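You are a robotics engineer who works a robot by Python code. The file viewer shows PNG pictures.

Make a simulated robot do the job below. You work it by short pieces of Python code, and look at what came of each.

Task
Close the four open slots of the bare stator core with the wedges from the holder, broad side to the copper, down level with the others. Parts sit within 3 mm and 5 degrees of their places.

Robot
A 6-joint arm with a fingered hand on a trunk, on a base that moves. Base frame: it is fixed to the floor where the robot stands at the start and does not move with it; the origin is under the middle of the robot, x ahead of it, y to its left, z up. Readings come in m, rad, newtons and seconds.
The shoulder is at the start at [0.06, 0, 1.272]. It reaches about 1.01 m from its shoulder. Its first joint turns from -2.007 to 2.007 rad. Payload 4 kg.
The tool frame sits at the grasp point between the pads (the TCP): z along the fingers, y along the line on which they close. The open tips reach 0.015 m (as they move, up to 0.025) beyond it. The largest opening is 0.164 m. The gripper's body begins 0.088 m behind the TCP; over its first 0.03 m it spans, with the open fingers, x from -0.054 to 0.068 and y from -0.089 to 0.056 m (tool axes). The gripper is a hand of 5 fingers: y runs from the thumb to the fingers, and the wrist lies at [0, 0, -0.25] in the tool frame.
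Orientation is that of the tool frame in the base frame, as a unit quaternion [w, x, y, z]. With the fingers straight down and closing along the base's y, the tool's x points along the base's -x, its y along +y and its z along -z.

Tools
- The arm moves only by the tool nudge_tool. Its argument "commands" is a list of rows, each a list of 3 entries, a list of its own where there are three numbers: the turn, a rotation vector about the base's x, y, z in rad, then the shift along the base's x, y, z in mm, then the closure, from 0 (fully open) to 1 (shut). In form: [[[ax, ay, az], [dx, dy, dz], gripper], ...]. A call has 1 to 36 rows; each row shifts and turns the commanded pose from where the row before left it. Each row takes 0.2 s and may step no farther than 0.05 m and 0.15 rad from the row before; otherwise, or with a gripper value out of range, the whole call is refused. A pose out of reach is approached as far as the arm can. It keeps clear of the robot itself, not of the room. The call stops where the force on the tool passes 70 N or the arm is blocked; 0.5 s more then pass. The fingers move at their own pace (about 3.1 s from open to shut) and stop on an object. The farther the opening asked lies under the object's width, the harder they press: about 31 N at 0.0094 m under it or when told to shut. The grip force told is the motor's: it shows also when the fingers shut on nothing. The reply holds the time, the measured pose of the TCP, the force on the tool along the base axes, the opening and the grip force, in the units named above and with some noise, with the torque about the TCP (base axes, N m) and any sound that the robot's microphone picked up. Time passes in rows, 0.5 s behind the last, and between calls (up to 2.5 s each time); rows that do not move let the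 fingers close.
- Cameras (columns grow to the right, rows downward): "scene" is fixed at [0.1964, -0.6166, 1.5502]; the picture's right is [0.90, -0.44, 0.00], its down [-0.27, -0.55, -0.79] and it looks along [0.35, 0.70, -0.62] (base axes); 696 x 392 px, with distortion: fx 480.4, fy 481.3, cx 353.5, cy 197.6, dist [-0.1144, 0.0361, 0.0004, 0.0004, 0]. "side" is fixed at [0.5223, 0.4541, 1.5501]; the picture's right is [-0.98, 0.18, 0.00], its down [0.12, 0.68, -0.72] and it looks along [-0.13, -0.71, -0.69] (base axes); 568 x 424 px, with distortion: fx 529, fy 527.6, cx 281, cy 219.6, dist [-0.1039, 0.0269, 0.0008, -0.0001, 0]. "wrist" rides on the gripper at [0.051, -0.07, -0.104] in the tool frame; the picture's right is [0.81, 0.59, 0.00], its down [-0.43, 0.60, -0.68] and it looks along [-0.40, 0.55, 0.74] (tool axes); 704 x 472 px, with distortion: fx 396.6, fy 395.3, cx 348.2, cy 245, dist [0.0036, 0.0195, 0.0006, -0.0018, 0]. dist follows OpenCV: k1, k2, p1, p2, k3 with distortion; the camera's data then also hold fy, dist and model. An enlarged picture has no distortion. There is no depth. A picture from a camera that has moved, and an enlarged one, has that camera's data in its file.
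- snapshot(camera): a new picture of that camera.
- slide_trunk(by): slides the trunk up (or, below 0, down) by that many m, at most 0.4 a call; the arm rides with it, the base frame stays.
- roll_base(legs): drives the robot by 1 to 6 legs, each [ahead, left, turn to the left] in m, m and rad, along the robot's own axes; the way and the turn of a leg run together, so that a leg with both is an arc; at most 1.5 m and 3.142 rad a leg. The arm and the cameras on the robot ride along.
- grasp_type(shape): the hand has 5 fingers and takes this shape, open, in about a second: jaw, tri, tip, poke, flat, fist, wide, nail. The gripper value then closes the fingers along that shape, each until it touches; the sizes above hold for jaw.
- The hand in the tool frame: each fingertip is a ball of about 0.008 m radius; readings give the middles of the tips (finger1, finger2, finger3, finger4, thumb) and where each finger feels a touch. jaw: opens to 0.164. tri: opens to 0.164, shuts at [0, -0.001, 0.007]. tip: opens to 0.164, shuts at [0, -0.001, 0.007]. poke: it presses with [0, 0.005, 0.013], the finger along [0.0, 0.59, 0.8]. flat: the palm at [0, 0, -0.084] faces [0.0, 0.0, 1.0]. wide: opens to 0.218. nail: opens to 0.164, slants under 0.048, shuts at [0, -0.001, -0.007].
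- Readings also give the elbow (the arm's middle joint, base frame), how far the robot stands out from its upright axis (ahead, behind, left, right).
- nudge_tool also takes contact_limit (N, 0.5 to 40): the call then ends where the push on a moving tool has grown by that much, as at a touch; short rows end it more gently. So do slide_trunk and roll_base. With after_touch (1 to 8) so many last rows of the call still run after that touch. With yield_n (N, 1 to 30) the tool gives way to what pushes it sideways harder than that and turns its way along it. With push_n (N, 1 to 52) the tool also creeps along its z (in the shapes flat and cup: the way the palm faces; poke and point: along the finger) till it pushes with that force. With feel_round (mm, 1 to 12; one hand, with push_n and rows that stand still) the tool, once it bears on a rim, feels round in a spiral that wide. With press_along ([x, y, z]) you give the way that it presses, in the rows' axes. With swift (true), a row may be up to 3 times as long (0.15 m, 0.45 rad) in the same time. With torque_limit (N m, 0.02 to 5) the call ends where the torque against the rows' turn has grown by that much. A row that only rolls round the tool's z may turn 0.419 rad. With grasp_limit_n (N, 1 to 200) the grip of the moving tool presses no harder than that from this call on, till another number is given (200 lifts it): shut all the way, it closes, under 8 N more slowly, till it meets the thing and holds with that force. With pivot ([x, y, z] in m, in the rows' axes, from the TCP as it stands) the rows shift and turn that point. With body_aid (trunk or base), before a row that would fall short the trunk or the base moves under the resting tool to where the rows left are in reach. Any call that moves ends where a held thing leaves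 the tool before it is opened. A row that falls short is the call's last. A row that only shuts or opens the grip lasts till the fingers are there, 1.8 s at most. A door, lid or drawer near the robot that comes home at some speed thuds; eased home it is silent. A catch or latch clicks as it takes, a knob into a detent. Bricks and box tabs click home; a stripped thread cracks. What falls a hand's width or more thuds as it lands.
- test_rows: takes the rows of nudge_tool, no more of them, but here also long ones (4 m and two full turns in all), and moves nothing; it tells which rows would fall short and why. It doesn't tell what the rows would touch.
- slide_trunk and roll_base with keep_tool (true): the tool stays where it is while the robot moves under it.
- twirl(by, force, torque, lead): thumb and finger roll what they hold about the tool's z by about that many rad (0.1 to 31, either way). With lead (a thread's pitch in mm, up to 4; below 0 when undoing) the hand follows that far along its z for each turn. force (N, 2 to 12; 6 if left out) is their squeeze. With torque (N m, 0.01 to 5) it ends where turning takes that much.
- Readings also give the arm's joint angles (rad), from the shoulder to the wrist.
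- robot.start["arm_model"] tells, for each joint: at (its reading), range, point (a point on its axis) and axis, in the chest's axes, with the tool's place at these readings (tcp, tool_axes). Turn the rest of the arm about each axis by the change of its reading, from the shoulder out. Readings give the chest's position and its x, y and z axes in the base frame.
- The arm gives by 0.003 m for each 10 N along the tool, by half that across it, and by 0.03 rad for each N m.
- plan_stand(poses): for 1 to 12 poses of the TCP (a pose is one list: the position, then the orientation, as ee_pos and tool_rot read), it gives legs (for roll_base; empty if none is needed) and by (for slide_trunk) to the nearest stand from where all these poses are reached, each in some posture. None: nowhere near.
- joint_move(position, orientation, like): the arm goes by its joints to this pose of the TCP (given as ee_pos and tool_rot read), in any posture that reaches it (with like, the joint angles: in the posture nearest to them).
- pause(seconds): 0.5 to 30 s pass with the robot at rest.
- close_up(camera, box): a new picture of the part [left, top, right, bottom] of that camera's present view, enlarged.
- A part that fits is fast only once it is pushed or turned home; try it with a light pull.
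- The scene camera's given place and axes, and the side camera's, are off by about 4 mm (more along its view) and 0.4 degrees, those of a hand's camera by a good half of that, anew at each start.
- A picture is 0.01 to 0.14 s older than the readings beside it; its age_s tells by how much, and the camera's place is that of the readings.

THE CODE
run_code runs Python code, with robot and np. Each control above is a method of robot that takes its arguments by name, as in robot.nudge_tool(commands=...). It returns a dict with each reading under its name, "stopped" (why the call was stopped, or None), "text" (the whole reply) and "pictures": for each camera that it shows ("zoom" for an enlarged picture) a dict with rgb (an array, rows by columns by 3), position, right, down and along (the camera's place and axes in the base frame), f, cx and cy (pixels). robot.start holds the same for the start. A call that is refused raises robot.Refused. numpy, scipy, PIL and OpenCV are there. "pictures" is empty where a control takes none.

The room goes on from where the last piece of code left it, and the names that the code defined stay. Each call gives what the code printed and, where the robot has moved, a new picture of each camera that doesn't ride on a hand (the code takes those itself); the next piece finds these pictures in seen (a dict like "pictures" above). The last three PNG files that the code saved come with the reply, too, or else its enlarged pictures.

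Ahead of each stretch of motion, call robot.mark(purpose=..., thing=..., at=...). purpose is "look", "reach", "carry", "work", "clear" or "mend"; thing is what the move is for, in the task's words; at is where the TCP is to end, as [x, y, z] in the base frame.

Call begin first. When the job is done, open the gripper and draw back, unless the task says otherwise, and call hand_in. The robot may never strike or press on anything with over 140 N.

Request:
begin()

```text
The code runs in /workdir/runs/start0.
t: 0.0
ee_pos: [0.2973, -0.2816, 1.107]
tool_rot: [0.0, 0.0, 1.0, 0.0]
force: [-0.2, 0.4, -0.1]
torque: [-0.03, -0.02, -0.01]
grip_width: 0.1641
grasp_force: 0.1
shape: jaw
fingertips: [[0.0859, -0.0282, 0.0082], [0.0526, 0.073, 0.007], [-0.0527, 0.0734, 0.0072], [-0.0851, -0.0281, 0.0061], [0.0009, -0.0901, 0.0069]]
joint angles: [0.873, 0.059, 0.0, 2.314, 0.0, 0.766, -2.443]
elbow: [0.0972, -0.0467, 1.6235]
trunk travel left (down, up): [-0.8, 0.19]
robot x, y, heading: [-0.0006, -0.0036, 0.001]
stands out: [0.394, 0.308, 0.308, 0.381]
chest position: [0.0006, 0.0001, 1.2722]
chest axes: [[1.0, 0.0, -0.0004], [0.0, 1.0, 0.0], [0.0004, 0.0, 1.0]]
at 0 s; pictures: scene, side
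```

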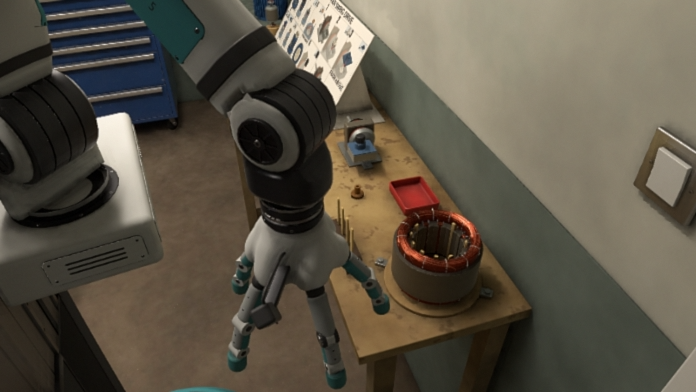

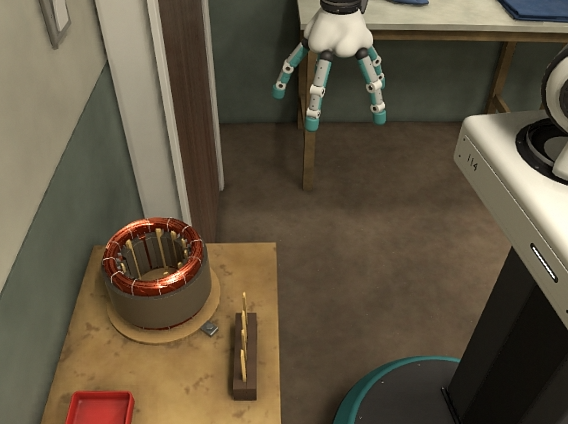

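```python
from PIL import Image
print(robot.start.keys())
for k,v in robot.start.items():
    if k not in ('pictures',): print(k, v)
for c,p in robot.start['pictures'].items():
    print(c,{k:(v if k!='rgb' else v.shape) for k,v in p.items()})
a=robot.close_up(camera='side',box=[85,205,235,345]); Image.fromarray(a['pictures']['zoom']['rgb']).save('a.png')
print({k:(v if k!='rgb' else v.shape) for k,v in a['pictures']['zoom'].items()})
b=robot.close_up(camera='side',box=[190,280,310,410]); Image.fromarray(b['pictures']['zoom']['rgb']).save('b.png')
c=robot.close_up(camera='scene',box=[375,195,505,320]); Image.fromarray(c['pictures']['zoom']['rgb']).save('c.png')
```

```text
dict_keys(['stopped', 'text', 't', 'ee_pos', 'tool_rot', 'force', 'torque', 'grip_width', 'grasp_force', 'shape', 'fingertips', 'joint angles', 'elbow', 'trunk travel left (down, up)', 'robot x, y, heading', 'stands out', 'chest position', 'chest axes', 'pictures', 'arm_model'])
stopped None
text t: 0.0
ee_pos: [0.2973, -0.2816, 1.107]
tool_rot: [0.0, 0.0, 1.0, 0.0]
force: [-0.2, 0.4, -0.1]
torque: [-0.03, -0.02, -0.01]
grip_width: 0.1641
grasp_force: 0.1
shape: jaw
fingertips: [[0.0859, -0.0282, 0.0082], [0.0526, 0.073, 0.007], [-0.0527, 0.0734, 0.0072], [-0.0851, -0.0281, 0.0061], [0.0009, -0.0901, 0.0069]]
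joint angles: [0.873, 0.059, 0.0, 2.314, 0.0, 0.766, -2.443]
elbow: [0.0972, -0.0467, 1.6235]
trunk travel left (down, up): [-0.8, 0.19]
robot x, y, heading: [-0.0006, -0.0036, 0.001]
stands out: [0.394, 0.308, 0.308, 0.381]
chest position: [0.0006, 0.0001, 1.2722]
chest axes: [[1.0, 0.0, -0.0004], [0.0, 1.0, 0.0], [0.0004, 0.0, 1.0]]
t 0.0
ee_pos [0.2973, -0.2816, 1.107]
tool_rot [0.0, 0.0, 1.0, 0.0]
force [-0.2, 0.4, -0.1]
torque [-0.03, -0.02, -0.01]
grip_width 0.1641
grasp_force 0.1
shape jaw
fingertips [[0.0859, -0.0282, 0.0082], [0.0526, 0.073, 0.007], [-0.0527, 0.0734, 0.0072], [-0.0851, -0.0281, 0.0061], [0.0009, -0.0901, 0.0069]]
joint angles [0.873, 0.059, 0.0, 2.314, 0.0, 0.766, -2.443]
elbow [0.0972, -0.0467, 1.6235]
trunk travel left (down, up) [-0.8, 0.19]
robot x, y, heading [-0.0006, -0.0036, 0.001]
stands out [0.394, 0.308, 0.308, 0.381]
chest position [0.0006, 0.0001, 1.2722]
chest axes [[1.0, 0.0, -0.0004], [0.0, 1.0, 0.0], [0.0004, 0.0, 1.0]]
arm_model {'at': [0.87319, 0.05952, 0.0, 2.31518, -0.0007, 0.7669, -2.44294], 'range': [[-1.95477, 1.95477], [-0.31416, 2.70526], [0.0, 0.0], [0.03491, 2.56563], [-2.86234, 2.86234], [-1.41372, 1.41372], [-3.00197, 3.00197]], 'point': [[0.0596, 0.0, -0.0996], [0.0595, 0.0, 0.0004], [0.0635, -0.0048, 0.106], [0.0979, -0.0459, 0.3502], [0.1736, -0.1362, 0.2841], [0.2962, -0.2823, 0.0862], [0.2962, -0.2823, 0.0162]], 'axis': [[0.0004, 0.0, -1.0], [0.7663, 0.6425, 0.0003], [0.0, 0.0, 0.0], [0.7663, 0.6425, 0.0003], [0.446, -0.5317, -0.7199], [0.766, 0.6428, -0.0002], [0.0, -0.0003, -1.0]], 'slides': [False, False, False, False, False, False, False], 'tcp': [0.2962, -0.2824, -0.1638], 'tool_axes': [[-1.0, 0.0004, 0.0], [0.0004, 1.0, -0.0003], [0.0, -0.0003, -1.0]]}
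scene {'position': array([ 0.1964, -0.6166,  1.5502]), 'right': array([ 0.8957, -0.4447,  0.    ]), 'down': array([-0.2747, -0.5532, -0.7865]), 'along': array([ 0.3498,  0.7044, -0.6176]), 'f': 480.4, 'cx': 353.5, 'cy': 197.6, 'fy': 481.3, 'dist': array([-0.1144,  0.0361,  0.0004,  0.0004,  0.    ]), 'model': 'radial', 'age_s': 0.029, 'rgb': (392, 696, 3)}
wrist {'position': array([ 0.2473, -0.3523,  1.2116]), 'right': array([-8.080e-01,  5.892e-01, -1.000e-04]), 'down': array([0.4345, 0.5961, 0.6751]), 'along': array([ 0.3979,  0.5454, -0.7376]), 'f': 396.6, 'cx': 348.2, 'cy': 245.0, 'fy': 395.3, 'dist': array([ 0.0036,  0.0195,  0.0006, -0.0018,  0.    ]), 'model': 'radial', 'age_s': 0.037, 'rgb': (472, 704, 3)}
side {'position': array([0.5223, 0.4541, 1.5501]), 'right': array([-0.9838,  0.1795,  0.    ]), 'down': array([ 0.1238,  0.6788, -0.7238]), 'along': array([-0.1299, -0.7121, -0.69  ]), 'f': 529.0, 'cx': 281.0, 'cy': 219.6, 'fy': 527.6, 'dist': array([-1.039e-01,  2.690e-02,  8.000e-04, -1.000e-04,  0.000e+00]), 'model': 'radial', 'age_s': 0.051, 'rgb': (424, 568, 3)}
{'position': array([0.5223, 0.4541, 1.5501]), 'right': array([-0.9838,  0.1795,  0.    ]), 'down': array([ 0.1238,  0.6788, -0.7238]), 'along': array([-0.1299, -0.7121, -0.69  ]), 'f': 1557.7, 'cx': 646.0, 'cy': 43.8, 'age_s': 0.051, 'rgb': (421, 568, 3)}
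at 0 s; pictures: a.png, b.png, c.png
```

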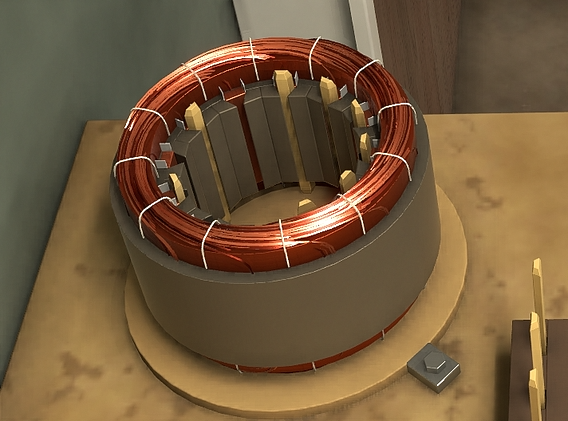

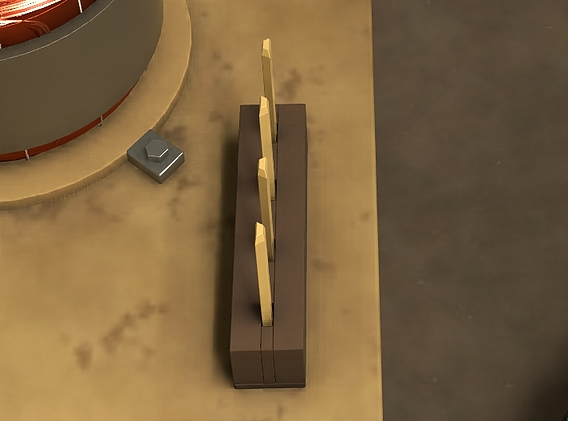

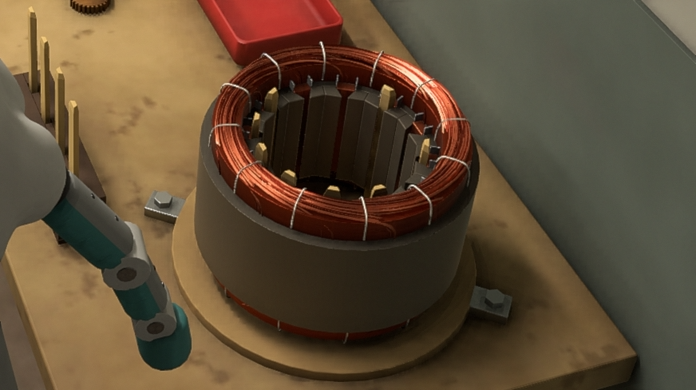

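```python
def zoom(cam,box,name=None,scale=1):
    r=robot.close_up(camera=cam,box=box); p=r['pictures']['zoom']
    if name:
        im=Image.fromarray(p['rgb'])
        if scale!=1: im=im.resize((int(im.width*scale),int(im.height*scale)),Image.LANCZOS)
        im.save(name)
    return p
Z1=zoom('side',[108,215,202,285],'a.png',2)
Z2=zoom('scene',[390,205,490,275],'b.png',2)
w=robot.snapshot(camera='wrist')['pictures']['wrist']; Image.fromarray(w['rgb']).save('c.png')
for Z in (Z1,Z2): print({k:(v if k!='rgb' else v.shape) for k,v in Z.items()})
```

```text
{'position': array([0.5223, 0.4541, 1.5501]), 'right': array([-0.9838,  0.1795,  0.    ]), 'down': array([ 0.1238,  0.6788, -0.7238]), 'along': array([-0.1299, -0.7121, -0.69  ]), 'f': 3129.5, 'cx': 1036.2, 'cy': 28.1, 'age_s': 0.051, 'rgb': (421, 568, 3)}
{'position': array([ 0.1964, -0.6166,  1.5502]), 'right': array([ 0.8957, -0.4447,  0.    ]), 'down': array([-0.2747, -0.5532, -0.7865]), 'along': array([ 0.3498,  0.7044, -0.6176]), 'f': 2645.6, 'cx': -133.1, 'cy': -41.0, 'age_s': 0.029, 'rgb': (390, 696, 3)}
at 0 s; pictures: a.png, b.png, c.png
```

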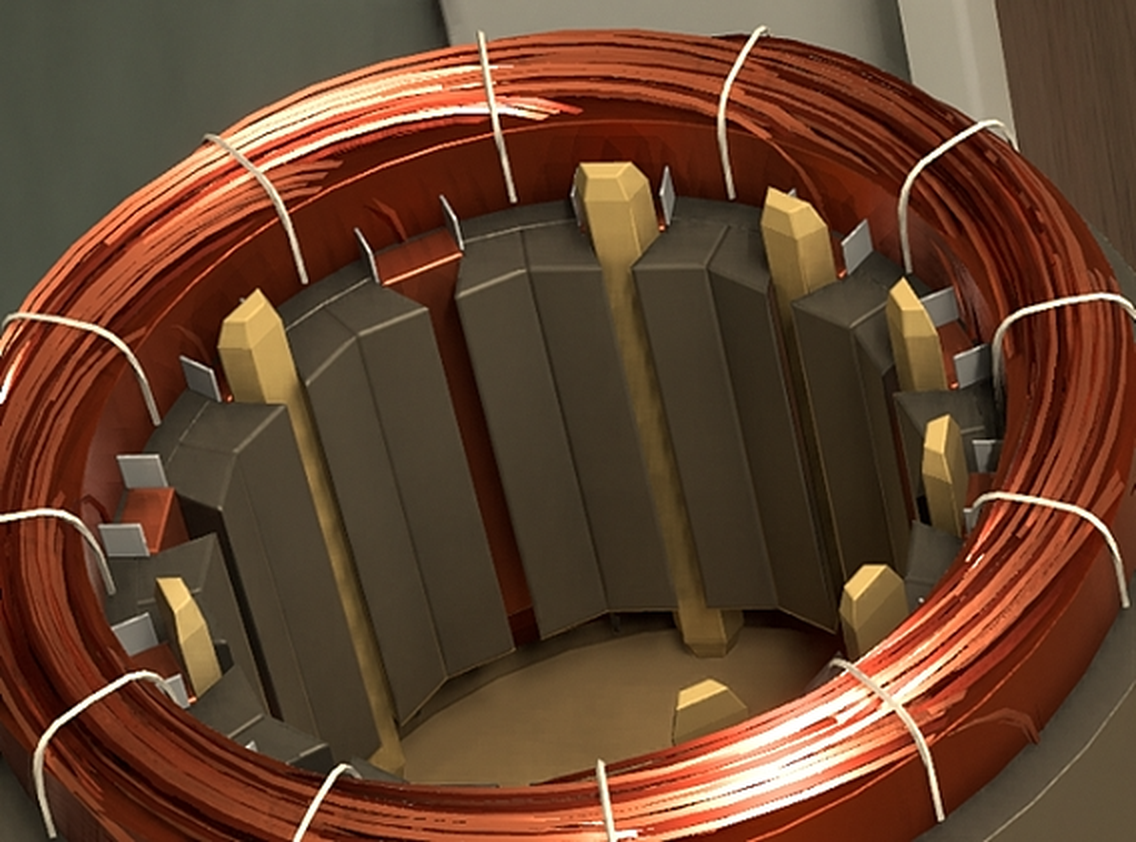

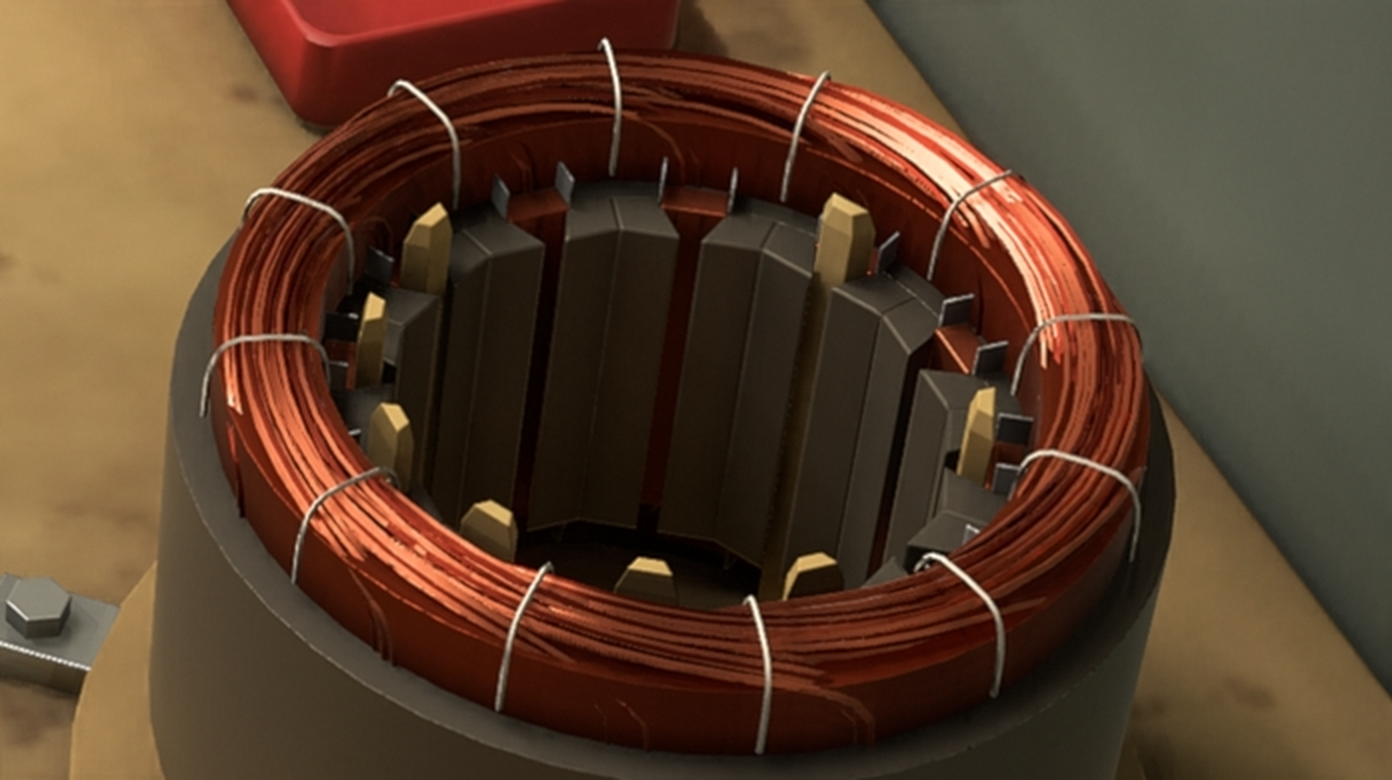

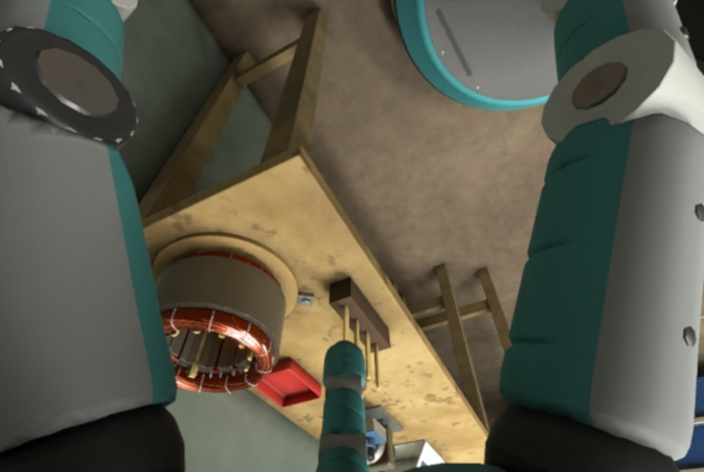

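```python
Z3=zoom('side',[200,285,294,355],'a.png',2)
Z4=zoom('side',[200,335,294,405],'b.png',2)
Z5=zoom('scene',[295,195,411,260],'c.png',2)
for Z in (Z3,Z4,Z5): print({k:(v if k!='rgb' else v.shape) for k,v in Z.items()})
```

```text
{'position': array([0.5223, 0.4541, 1.5501]), 'right': array([-0.9838,  0.1795,  0.    ]), 'down': array([ 0.1238,  0.6788, -0.7238]), 'along': array([-0.1299, -0.7121, -0.69  ]), 'f': 3128.8, 'cx': 486.9, 'cy': -388.4, 'age_s': 0.051, 'rgb': (421, 568, 3)}
{'position': array([0.5223, 0.4541, 1.5501]), 'right': array([-0.9838,  0.1795,  0.    ]), 'down': array([ 0.1238,  0.6788, -0.7238]), 'along': array([-0.1299, -0.7121, -0.69  ]), 'f': 3079.2, 'cx': 484.8, 'cy': -676.6, 'age_s': 0.051, 'rgb': (421, 568, 3)}
{'position': array([ 0.1964, -0.6166,  1.5502]), 'right': array([ 0.8957, -0.4447,  0.    ]), 'down': array([-0.2747, -0.5532, -0.7865]), 'along': array([ 0.3498,  0.7044, -0.6176]), 'f': 2871.2, 'cx': 351.0, 'cy': 15.7, 'age_s': 0.029, 'rgb': (390, 696, 3)}
at 0 s; pictures: a.png, b.png, c.png
```

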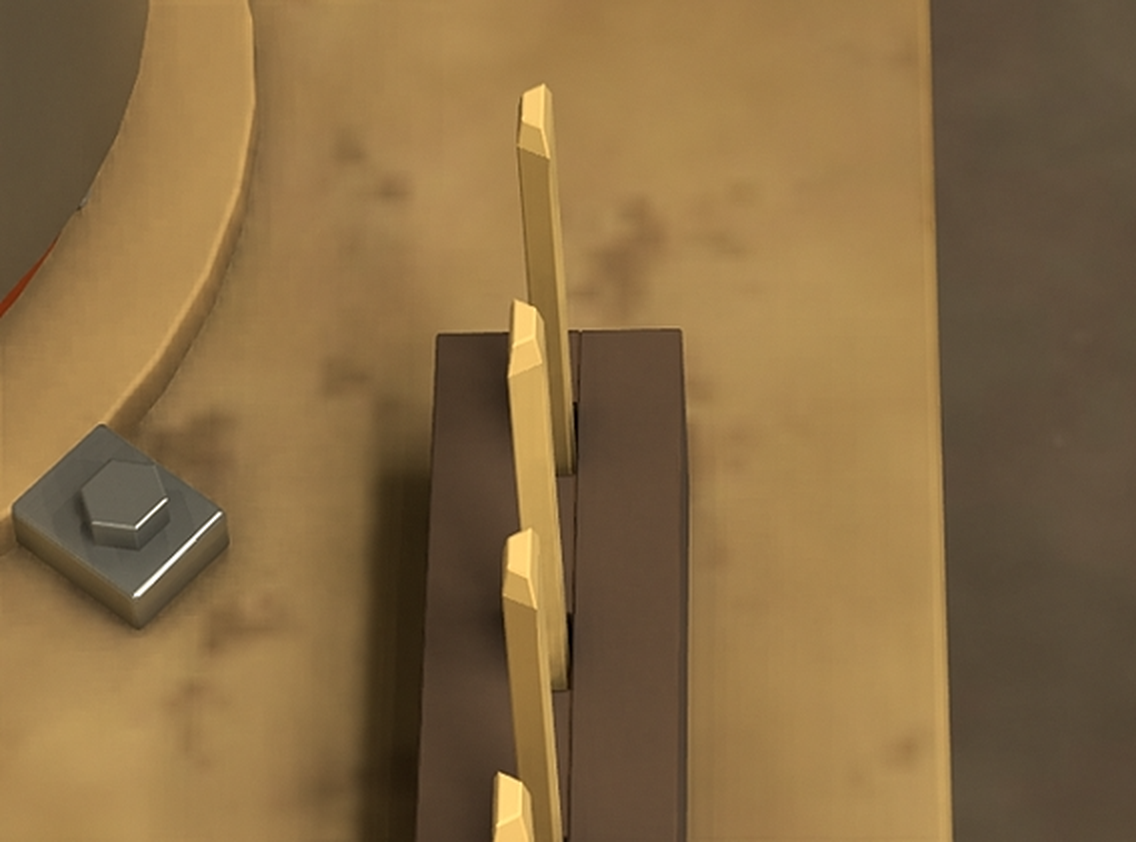

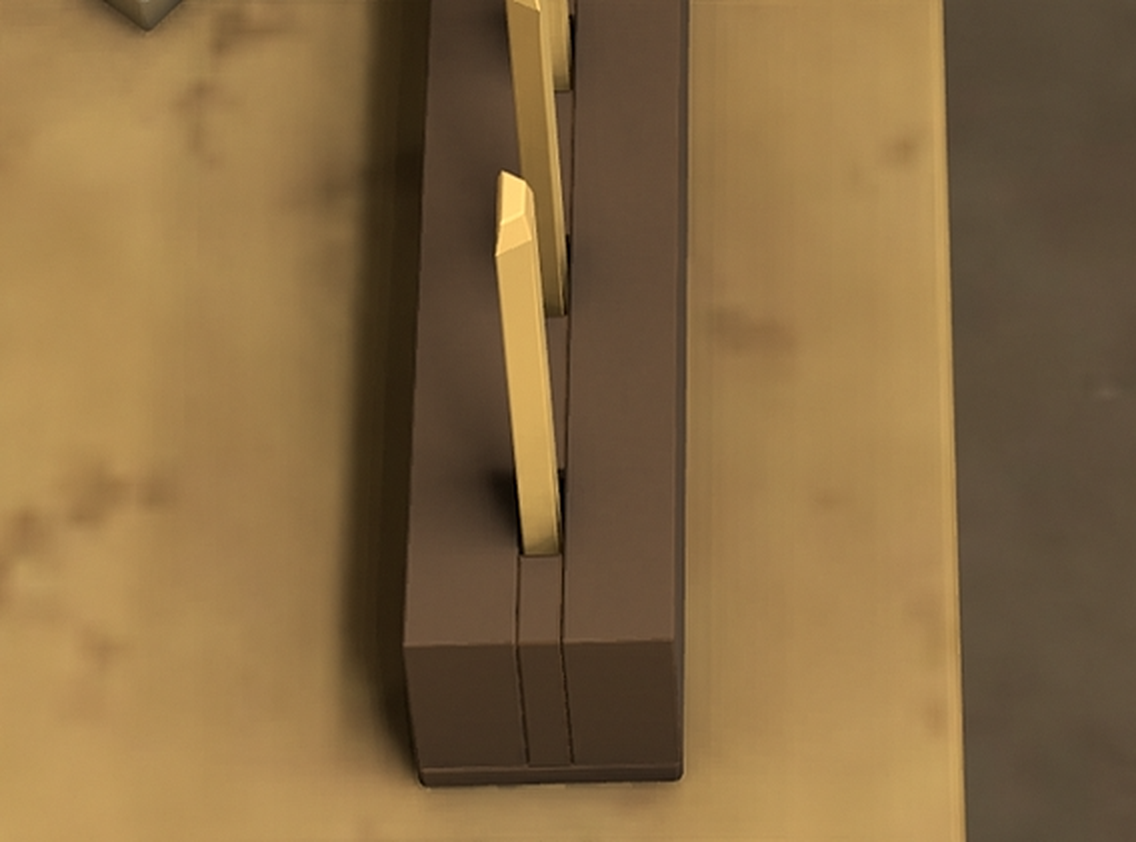

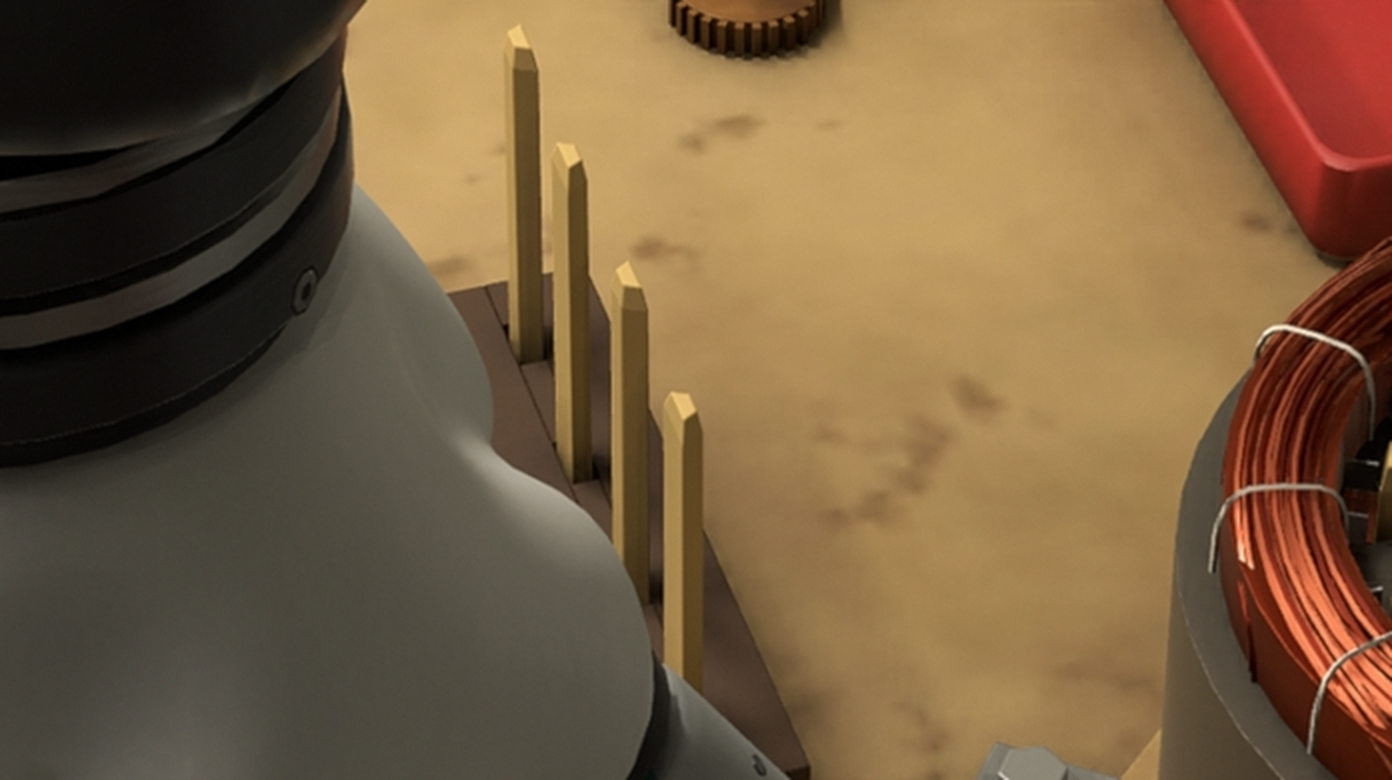

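```python
import cv2
from scipy.spatial.transform import Rotation as Rot
from scipy.optimize import least_squares
def camR(p):
    R=np.array([p['right'],p['down'],p['along']],float)
    u,s,vt=np.linalg.svd(R); return u@vt
def proj(p,X):
    X=np.atleast_2d(X); c=(X-p['position'])@camR(p).T
    x=c[:,0]/c[:,2]; y=c[:,1]/c[:,2]
    if 'dist' in p:
        k1,k2,p1,p2,k3=p['dist']; r2=x*x+y*y; f=1+k1*r2+k2*r2*r2+k3*r2**3
        x,y=x*f+2*p1*x*y+p2*(r2+2*x*x), y*f+p1*(r2+2*y*y)+2*p2*x*y
    return np.c_[p['f']*x+p['cx'],p.get('fy',p['f'])*y+p['cy']]
def ray(p,uv):
    uv=np.array(uv,float)
    if 'dist' in p:
        K=np.array([[p['f'],0,p['cx']],[0,p['fy'],p['cy']],[0,0,1]])
        x,y=cv2.undistortPoints(uv.reshape(1,1,2),K,np.array(p['dist'])).ravel()
    else: x,y=(uv[0]-p['cx'])/p['f'],(uv[1]-p['cy'])/p['f']
    d=camR(p).T@np.array([x,y,1.]); return np.array(p['position'],float),d/np.linalg.norm(d)
def tri(*obs):
    A=np.zeros((3,3));b=np.zeros(3);rs=[ray(p,uv) for p,uv in obs]
    for o,d in rs:
        M=np.eye(3)-np.outer(d,d);A+=M;b+=M@o
    X=np.linalg.solve(A,b)
    return X,[np.linalg.norm(np.cross(X-o,d)) for o,d in rs]
def onz(p,uv,z):
    o,d=ray(p,uv); return o+d*(z-o[2])/d[2]
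def crop(p,box,s,grid=10,gain=1.0):
    # digital crop with tick labels in the picture's pixel coordinates
    l,t,r,b=box
    M=np.array([[s,0,-l*s],[0,s,-t*s]],float)
    im=cv2.warpAffine(p['rgb'],M,(int((r-l)*s),int((b-t)*s)),flags=cv2.INTER_CUBIC)
    im=np.clip(im*gain,0,255).astype(np.uint8)
    for u in range(int(np.ceil(l/grid))*grid,int(r),grid):
        x=int((u-l)*s); cv2.line(im,(x,0),(x,8),(0,255,255),1); cv2.putText(im,str(u),(x+1,20),0,0.35,(0,255,255),1)
    for v in range(int(np.ceil(t/grid))*grid,int(b),grid):
        y=int((v-t)*s); cv2.line(im,(0,y),(8,y),(0,255,255),1); cv2.putText(im,str(v),(10,y+4),0,0.35,(0,255,255),1)
    return im
def save(im,n): Image.fromarray(im).save(n)
np.set_printoptions(precision=4,suppress=True)
s2=lambda u,v:((u+0.5)/2-0.5,(v+0.5)/2-0.5)
W=[tri((Z3,s2(535,104)),(Z5,s2(682,404))),tri((Z3,s2(524,323)),(Z5,s2(626,275))),tri((Z3,s2(520,551)),(Z5,s2(568,155))),tri((Z4,s2(513,196)),(Z5,s2(518,37)))]
for x in W: print(x)
ims=[crop(Z3,(245,30,295,90),7),crop(Z3,(240,140,290,200),7),crop(Z3,(238,255,288,315),7),crop(Z4,(235,78,285,138),7)]
save(np.hstack(ims),'a.png')
ims=[crop(Z5,(320,185,365,235),8),crop(Z5,(290,120,335,170),8),crop(Z5,(262,60,307,110),8),crop(Z5,(238,2,283,52),8)]
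save(np.hstack(ims),'b.png')
Z6=zoom('wrist',[310,270,420,400],'c.png',2)
```

```text
(array([ 0.4895, -0.0193,  0.9543]), [np.float64(9.377501793334698e-05), np.float64(9.377501793332539e-05)])
(array([0.4951, 0.0124, 0.9542]), [np.float64(1.7320224723066056e-05), np.float64(1.7320224723253403e-05)])
(array([0.4996, 0.0436, 0.9543]), [np.float64(6.268484271832237e-05), np.float64(6.26848427182457e-05)])
(array([0.505 , 0.0752, 0.9546]), [np.float64(0.00031795465087158554), np.float64(0.00031795465087162505)])
at 0 s; pictures: a.png, b.png, c.png
```

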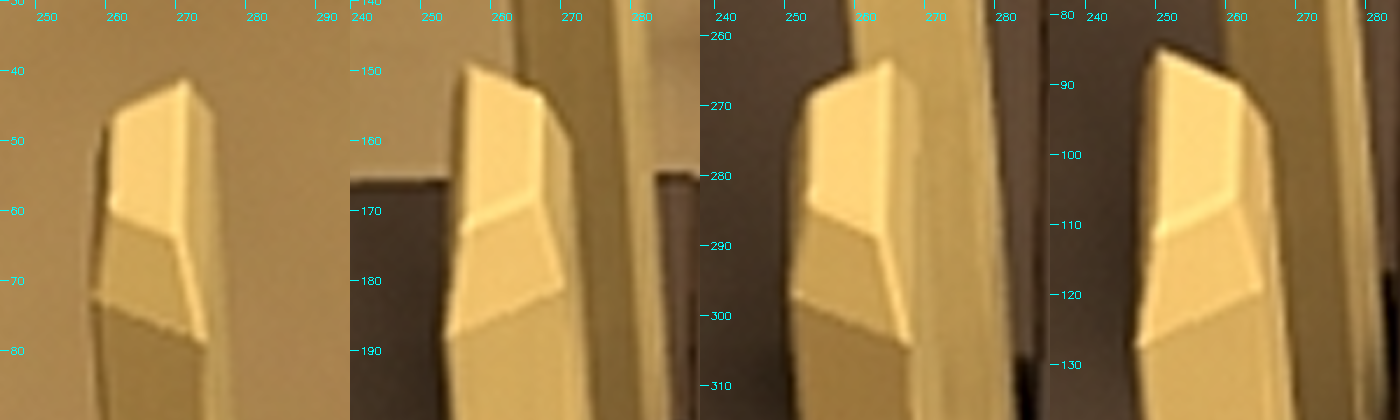

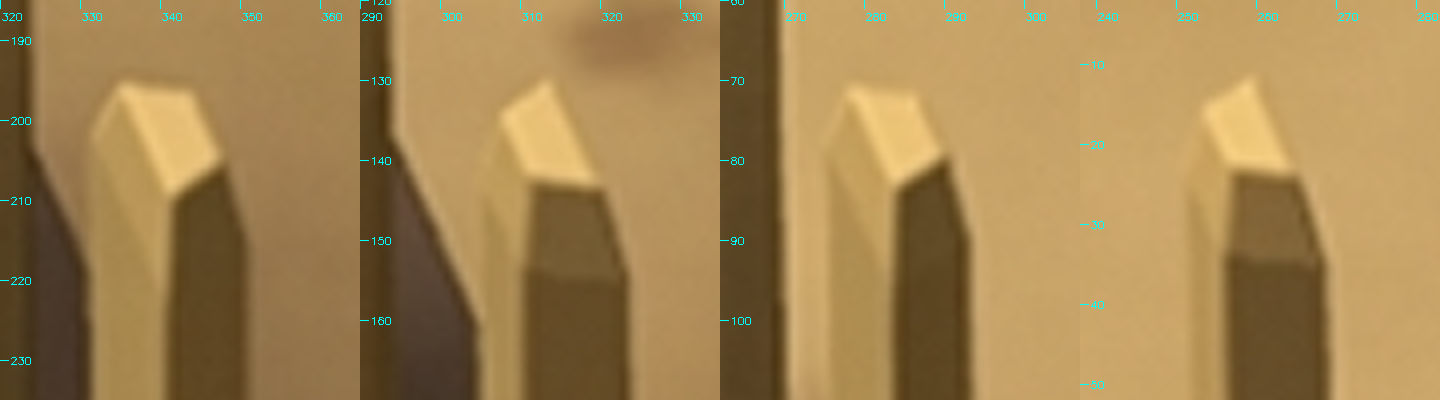

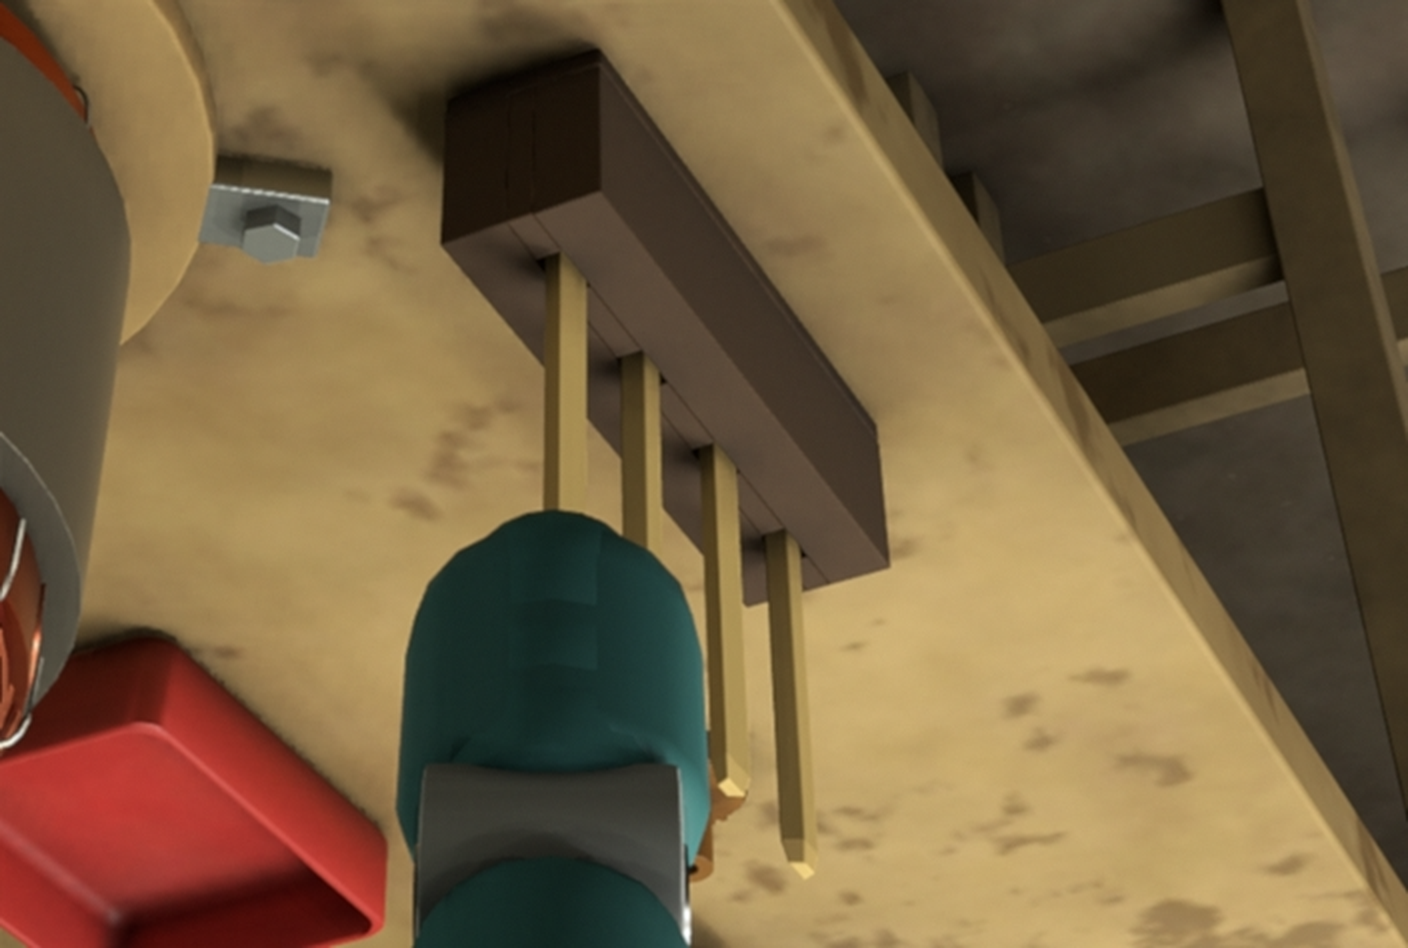

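```python
# seated wedge tops: side (Z1) vs scene (Z2)
side_pts={'a':(607,169),'b':(787,203),'c':(902,291),'d':(938,432),'e':(869,574),'f':(700,691),'g':(170,590),'h':(246,308)}
scene_pts={'1':(431,216),'2':(373,303),'3':(391,414),'4':(491,510),'5':(650,566),'6':(813,561),'7':(984,398),'8':(845,204)}
for k,u in side_pts.items():
    for j,v in scene_pts.items():
        X,e=tri((Z1,s2(*u)),(Z2,s2(*v)))
        if e[0]<0.0012 and 0.90<X[2]<0.98: print(k,j,X,np.round(e[0]*1000,2))
# holder corners
print(tri((Z4,s2(404,646)),(Z6,s2(746,606))), tri((Z4,s2(674,640)),(Z6,s2(889,567))))
print(tri((Z3,s2(437,335)),(Z6,s2(442,244))), tri((Z3,s2(682,329)),(Z6,s2(602,190))))
print('bottom',tri((Z4,s2(683,778)),(Z6,s2(876,425))))
print('tip w3',tri((Z4,s2(513,196)),(Z6,s2(803,871))), tri((Z3,s2(520,551)),(Z6,s2(730,787))))
z=0.9543
for uv in [(271.3,41.2),(260.8,46),(260,59.8),(270,64)]: print(onz(Z3,uv,z))
for uv in [(250.5,85.2),(262,90.6),(260.8,106.5),(249.6,111.5)]: print(onz(Z4,uv,z))
```

```text
a 6 [ 0.608  -0.166   0.9624] 0.21
b 5 [ 0.5846 -0.1555  0.9622] 0.12
c 4 [ 0.5695 -0.1348  0.9631] 0.95
d 3 [ 0.5666 -0.1091  0.963 ] 0.47
e 2 [ 0.5768 -0.086   0.9637] 0.16
f 1 [ 0.5979 -0.071   0.9628] 0.12
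g 8 [ 0.6623 -0.0993  0.9629] 0.44
h 7 [ 0.6545 -0.148   0.9625] 0.39
(array([0.5243, 0.0872, 0.884 ]), [np.float64(0.001618861291082112), np.float64(0.0016188612910819748)]) (array([0.493 , 0.0923, 0.8841]), [np.float64(0.0015386650335132187), np.float64(0.0015386650335133384)])
(array([ 0.5041, -0.0409,  0.8834]), [np.float64(0.0010185568120084198), np.float64(0.0010185568120084359)]) (array([ 0.4725, -0.036 ,  0.8834]), [np.float64(0.0009356940611434521), np.float64(0.0009356940611433712)])
bottom (array([0.4929, 0.0919, 0.8499]), [np.float64(0.0014524342414565267), np.float64(0.0014524342414564413)])
tip w3 (array([0.506 , 0.0734, 0.9529]), [np.float64(0.0015433528803763586), np.float64(0.0015433528803762261)]) (array([0.5007, 0.0415, 0.9524]), [np.float64(0.0013792553702998522), np.float64(0.0013792553702998925)])
[ 0.4882 -0.0223  0.9543]
[ 0.4909 -0.0213  0.9543]
[ 0.4917 -0.0172  0.9543]
[ 0.4895 -0.0155  0.9543]
[0.5056 0.0717 0.9543]
[0.5032 0.0735 0.9543]
[0.504  0.0775 0.9543]
[0.5066 0.0783 0.9543]
at 0 s; pictures: none, as the robot has not moved
```

```python
pairs=['a6','b5','c4','d3','e2','f1','g8','h7']
P=np.array([tri((Z1,s2(*side_pts[k[0]])),(Z2,s2(*scene_pts[k[1]])))[0] for k in pairs])
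c0=P[:,:2].mean(0)
f=least_squares(lambda q:np.linalg.norm(P[:,:2]-q[:2],axis=1)-q[2],[*c0,0.05]).x; print(f)
ang=np.degrees(np.arctan2(P[:,1]-f[1],P[:,0]-f[0])); print(ang, ang%30)
ph=np.mean(ang%30); ks=np.round((ang-ph)/30).astype(int)%12; print(ph,ks)
C=f[:2].copy(); Rw=f[2]
for k in range(12):
    a=np.radians(ph+30*k); print(k,k in ks, round(np.degrees(a),1), C+Rw*np.array([np.cos(a),np.sin(a)]))
save(crop(Z1,(160,60,360,200),7),'a.png')
save(crop(Z2,(230,65,460,195),6,gain=1.6),'b.png')
save(crop(Z1,(220,250,400,390),6,gain=1.3),'c.png')
```

```text
[ 0.6158 -0.117   0.0496]
[ -99.0334 -128.9532 -158.9073  170.8933  141.4477  111.2345   20.7795
  -38.7114] [20.9666 21.0468 21.0927 20.8933 21.4477 21.2345 20.7795 21.2886]
21.093708767766874 [ 8  7  6  5  4  3  0 10]
0 True 21.1 [ 0.6621 -0.0991]
1 False 51.1 [ 0.6469 -0.0784]
2 False 81.1 [ 0.6235 -0.068 ]
3 True 111.1 [ 0.5979 -0.0707]
4 True 141.1 [ 0.5772 -0.0858]
5 True 171.1 [ 0.5668 -0.1093]
6 True 201.1 [ 0.5695 -0.1349]
7 True 231.1 [ 0.5846 -0.1556]
8 True 261.1 [ 0.6081 -0.166 ]
9 False 291.1 [ 0.6336 -0.1633]
10 True 321.1 [ 0.6544 -0.1482]
11 False 351.1 [ 0.6648 -0.1247]
at 0 s; pictures: a.png, b.png, c.png
```

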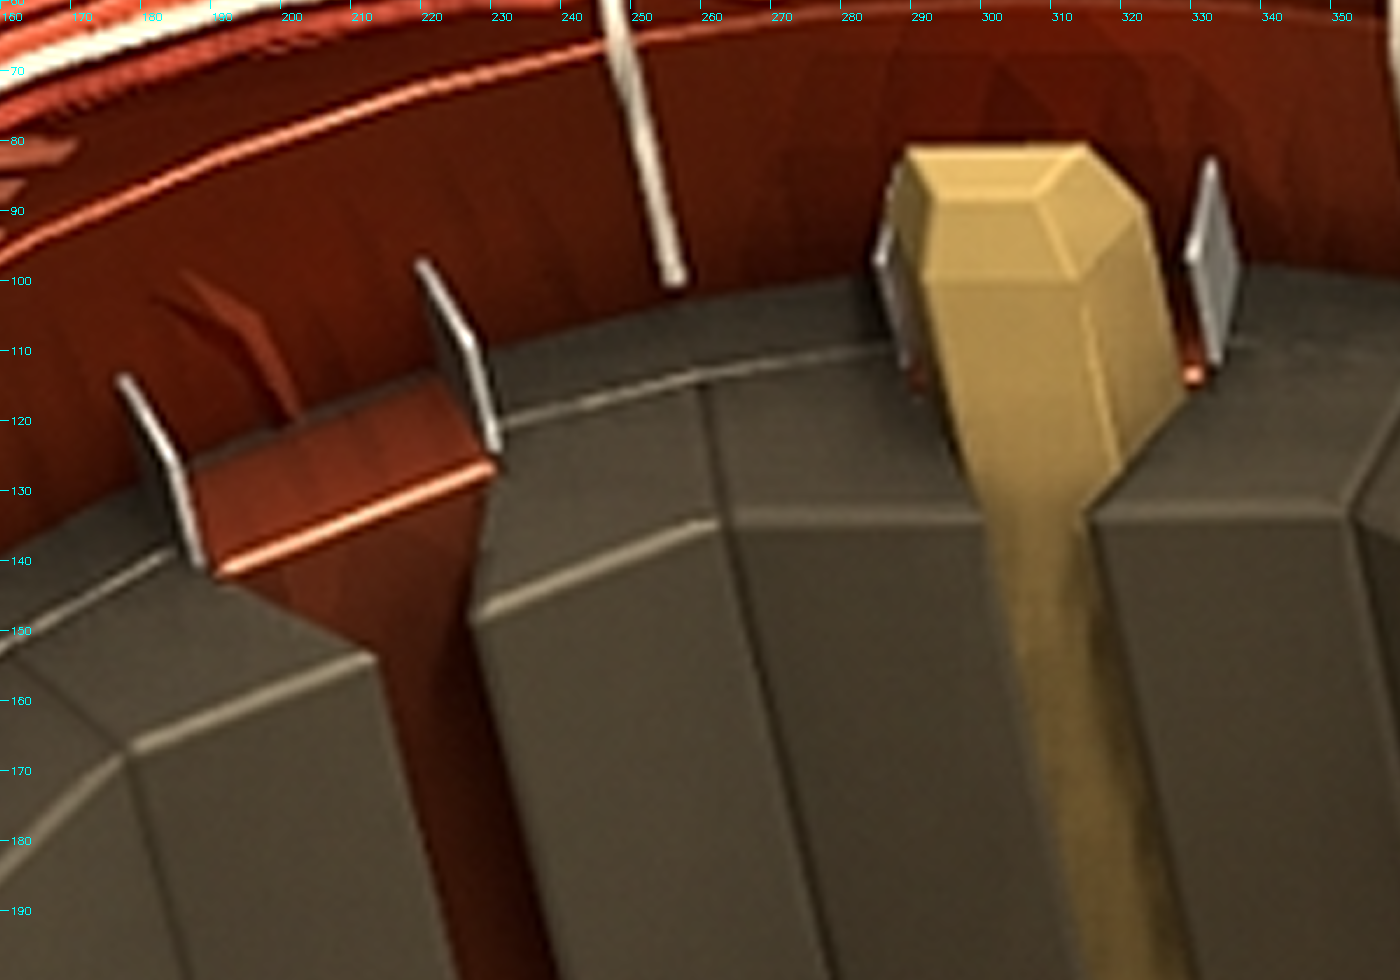

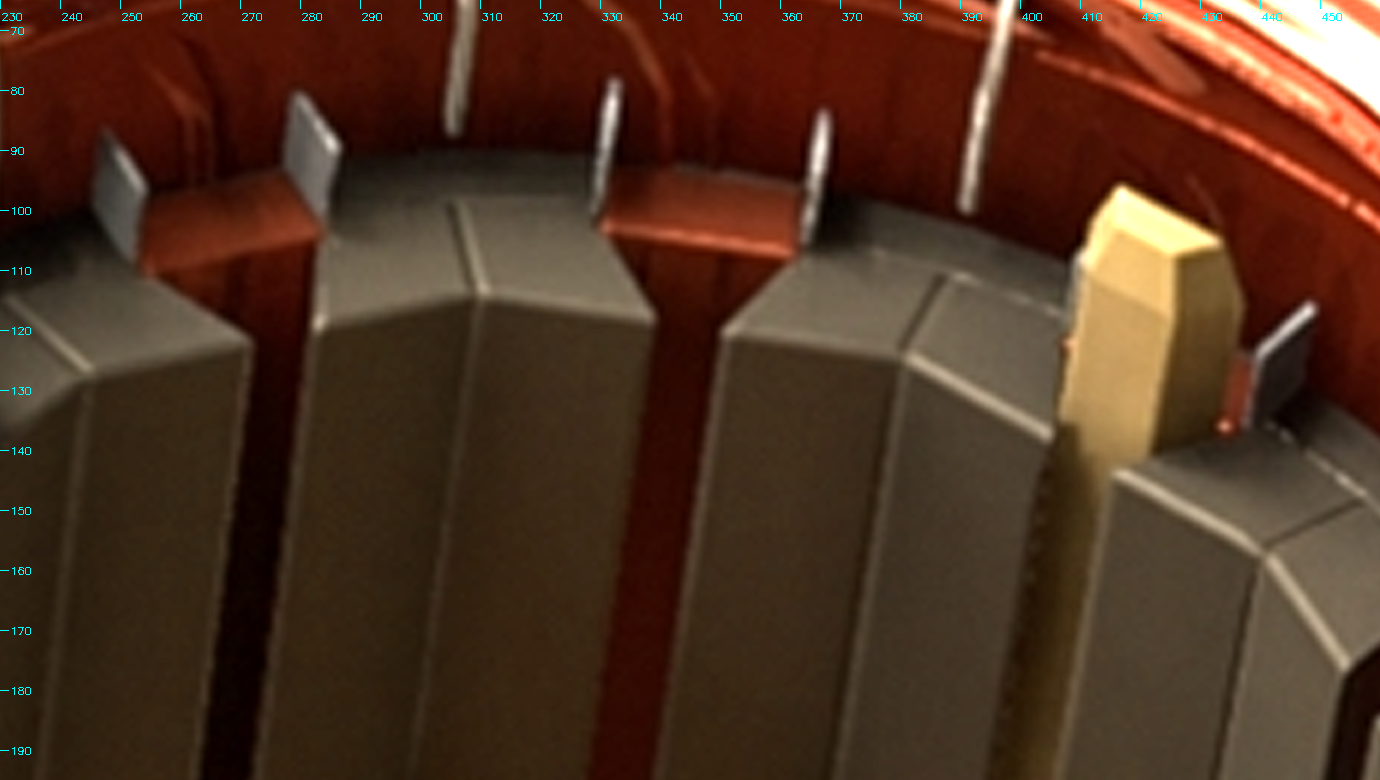

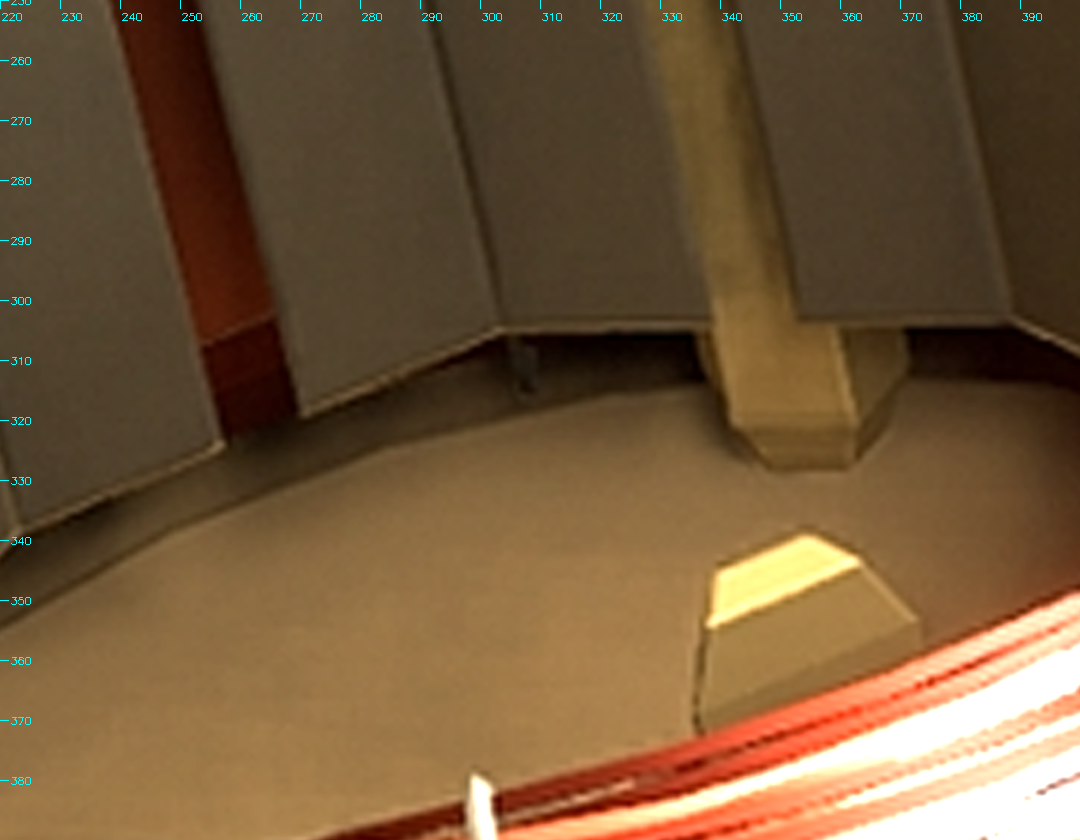

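```python
def slotpt(C,ph,k,r,t,z):
    a=np.radians(ph+30*k); return np.array([C[0]+r*np.cos(a)-t*np.sin(a),C[1]+r*np.sin(a)+t*np.cos(a),z])
obs=[(Z1,9,'m',+1,(213,153.5)),(Z1,9,'m',-1,(227.5,148)),(Z1,9,'t',+1,(178,167.5)),(Z1,9,'t',-1,(263,134)),(Z1,9,'c',+1,(190,142)),(Z1,9,'c',-1,(230.5,126.5)),
(Z1,8,'m',+1,(300.5,133.5)),(Z1,8,'m',-1,(315,133.5)),(Z1,8,'t',-1,(353,133)),
(Z2,1,'m',+1,(338.8,118)),(Z2,1,'m',-1,(350,120.5)),(Z2,1,'t',+1,(309.5,114.5)),(Z2,1,'t',-1,(380.5,124.5)),(Z2,1,'c',+1,(330,103)),(Z2,1,'c',-1,(363,107)),
(Z2,2,'m',+1,(271.5,122)),(Z2,2,'m',-1,(282.5,119)),(Z2,2,'t',+1,(245,127.5)),(Z2,2,'c',+1,(253,109.5)),(Z2,2,'c',-1,(283,103.5)),(Z2,0,'m',1,(405,137.5)),(Z2,0,'m',-1,(416,143.5)),(Z2,0,'t',-1,(440.5,157))]
def res(q):
    cx,cy,ph_,zt,ri,hm,rc,hc,rw,zw=q; out=[]
    for p,k,ty,s,uv in obs:
        r,t={'m':(ri,hm),'t':(ri,ri*np.tan(np.radians(15))),'c':(rc,hc)}[ty]
        out+=list(proj(p,slotpt((cx,cy),ph_,k,r,s*t,zt))[0]-uv)
    for kk,k in zip(pairs,ks):
        X=slotpt((cx,cy),ph_,k,rw,0,zw)
        out+=list(proj(Z1,X)[0]-s2(*side_pts[kk[0]]))+list(proj(Z2,X)[0]-s2(*scene_pts[kk[1]]))
    return np.array(out)
f=least_squares(res,[*C,ph,0.95,0.045,0.002,0.053,0.006,0.05,0.963],x_scale=[1e-3,1e-3,1]+[1e-3]*7); print(f.x*1000,np.sqrt(np.mean(f.fun**2)))
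C=f.x[:2].copy(); ph=f.x[2]; ZT=f.x[3]; RI,HM,RC,HC,RW,ZW=f.x[4:]
def to_slot(X,k):
    a=np.radians(ph+30*k); d=np.array(X[:2])-C; return np.array([d@[np.cos(a),np.sin(a)],d@[-np.sin(a),np.cos(a)],X[2]])*1000
def on_r(p,uv,k,r):
    a=np.radians(ph+30*k); n=np.array([np.cos(a),np.sin(a),0]); o,d=ray(p,uv); s=(r-(o-np.r_[C,0])@n)/(d@n); return o+s*d
print('top face',[to_slot(onz(Z1,uv,ZW),8) for uv in [(289.3,80.8),(315,80.8),(308.2,88.3),(293,88.3)]])
print('at core top',[to_slot(onz(Z1,uv,ZT),8) for uv in [(319.7,127.3),(329,116.5)]])
print('core bottom',to_slot(on_r(Z1,(353,304),8,RI),8))
for r in (0.047,0.0475,0.048): print('shoulder',[to_slot(on_r(Z1,uv,8,r),8) for uv in [(292,100),(314,100),(341.5,320.5),(363,320.5)]], 'end',to_slot(on_r(Z1,(354,328),8,r+0.001),8))
# coil
for uv in [(256,100.5)]: print(to_slot(onz(Z1,uv,ZT),8.5))
```

```text
[  615.9657  -117.1325 21112.2145   948.3838    44.9621     2.0227
    52.5118     5.6558    49.6525   962.7885] 1.0624772139065228
top face [array([ 50.6503,   3.6725, 962.7885]), array([ 50.4764,  -3.194 , 962.7885]), array([ 47.6636,  -1.7844, 962.7885]), array([ 47.7661,   2.2667, 962.7885])]
at core top [array([ 47.2403,  -2.6311, 948.3838]), array([ 51.2923,  -4.5718, 948.3838])]
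core bottom [ 44.9621  -1.4867 879.128 ]
shoulder [array([ 47.    ,   3.0123, 959.1657]), array([ 47.    ,  -2.8204, 959.0184]), array([ 47.    ,   3.468 , 869.8136]), array([ 47.    ,  -2.6523, 869.6356])] end [ 48.       0.7019 865.3066]
shoulder [array([ 47.5   ,   3.1663, 958.6707]), array([ 47.5   ,  -2.6713, 958.5232]), array([ 47.5   ,   3.6223, 869.2437]), array([ 47.5   ,  -2.503 , 869.0656])] end [ 48.5      0.8537 864.734 ]
shoulder [array([ 48.    ,   3.3202, 958.1757]), array([ 48.    ,  -2.5222, 958.0281]), array([ 48.    ,   3.7767, 868.6739]), array([ 48.    ,  -2.3538, 868.4956])] end [ 49.       1.0054 864.1613]
[ 60.1454   0.5816 948.3838]
at 0 s; pictures: none, as the robot has not moved
```

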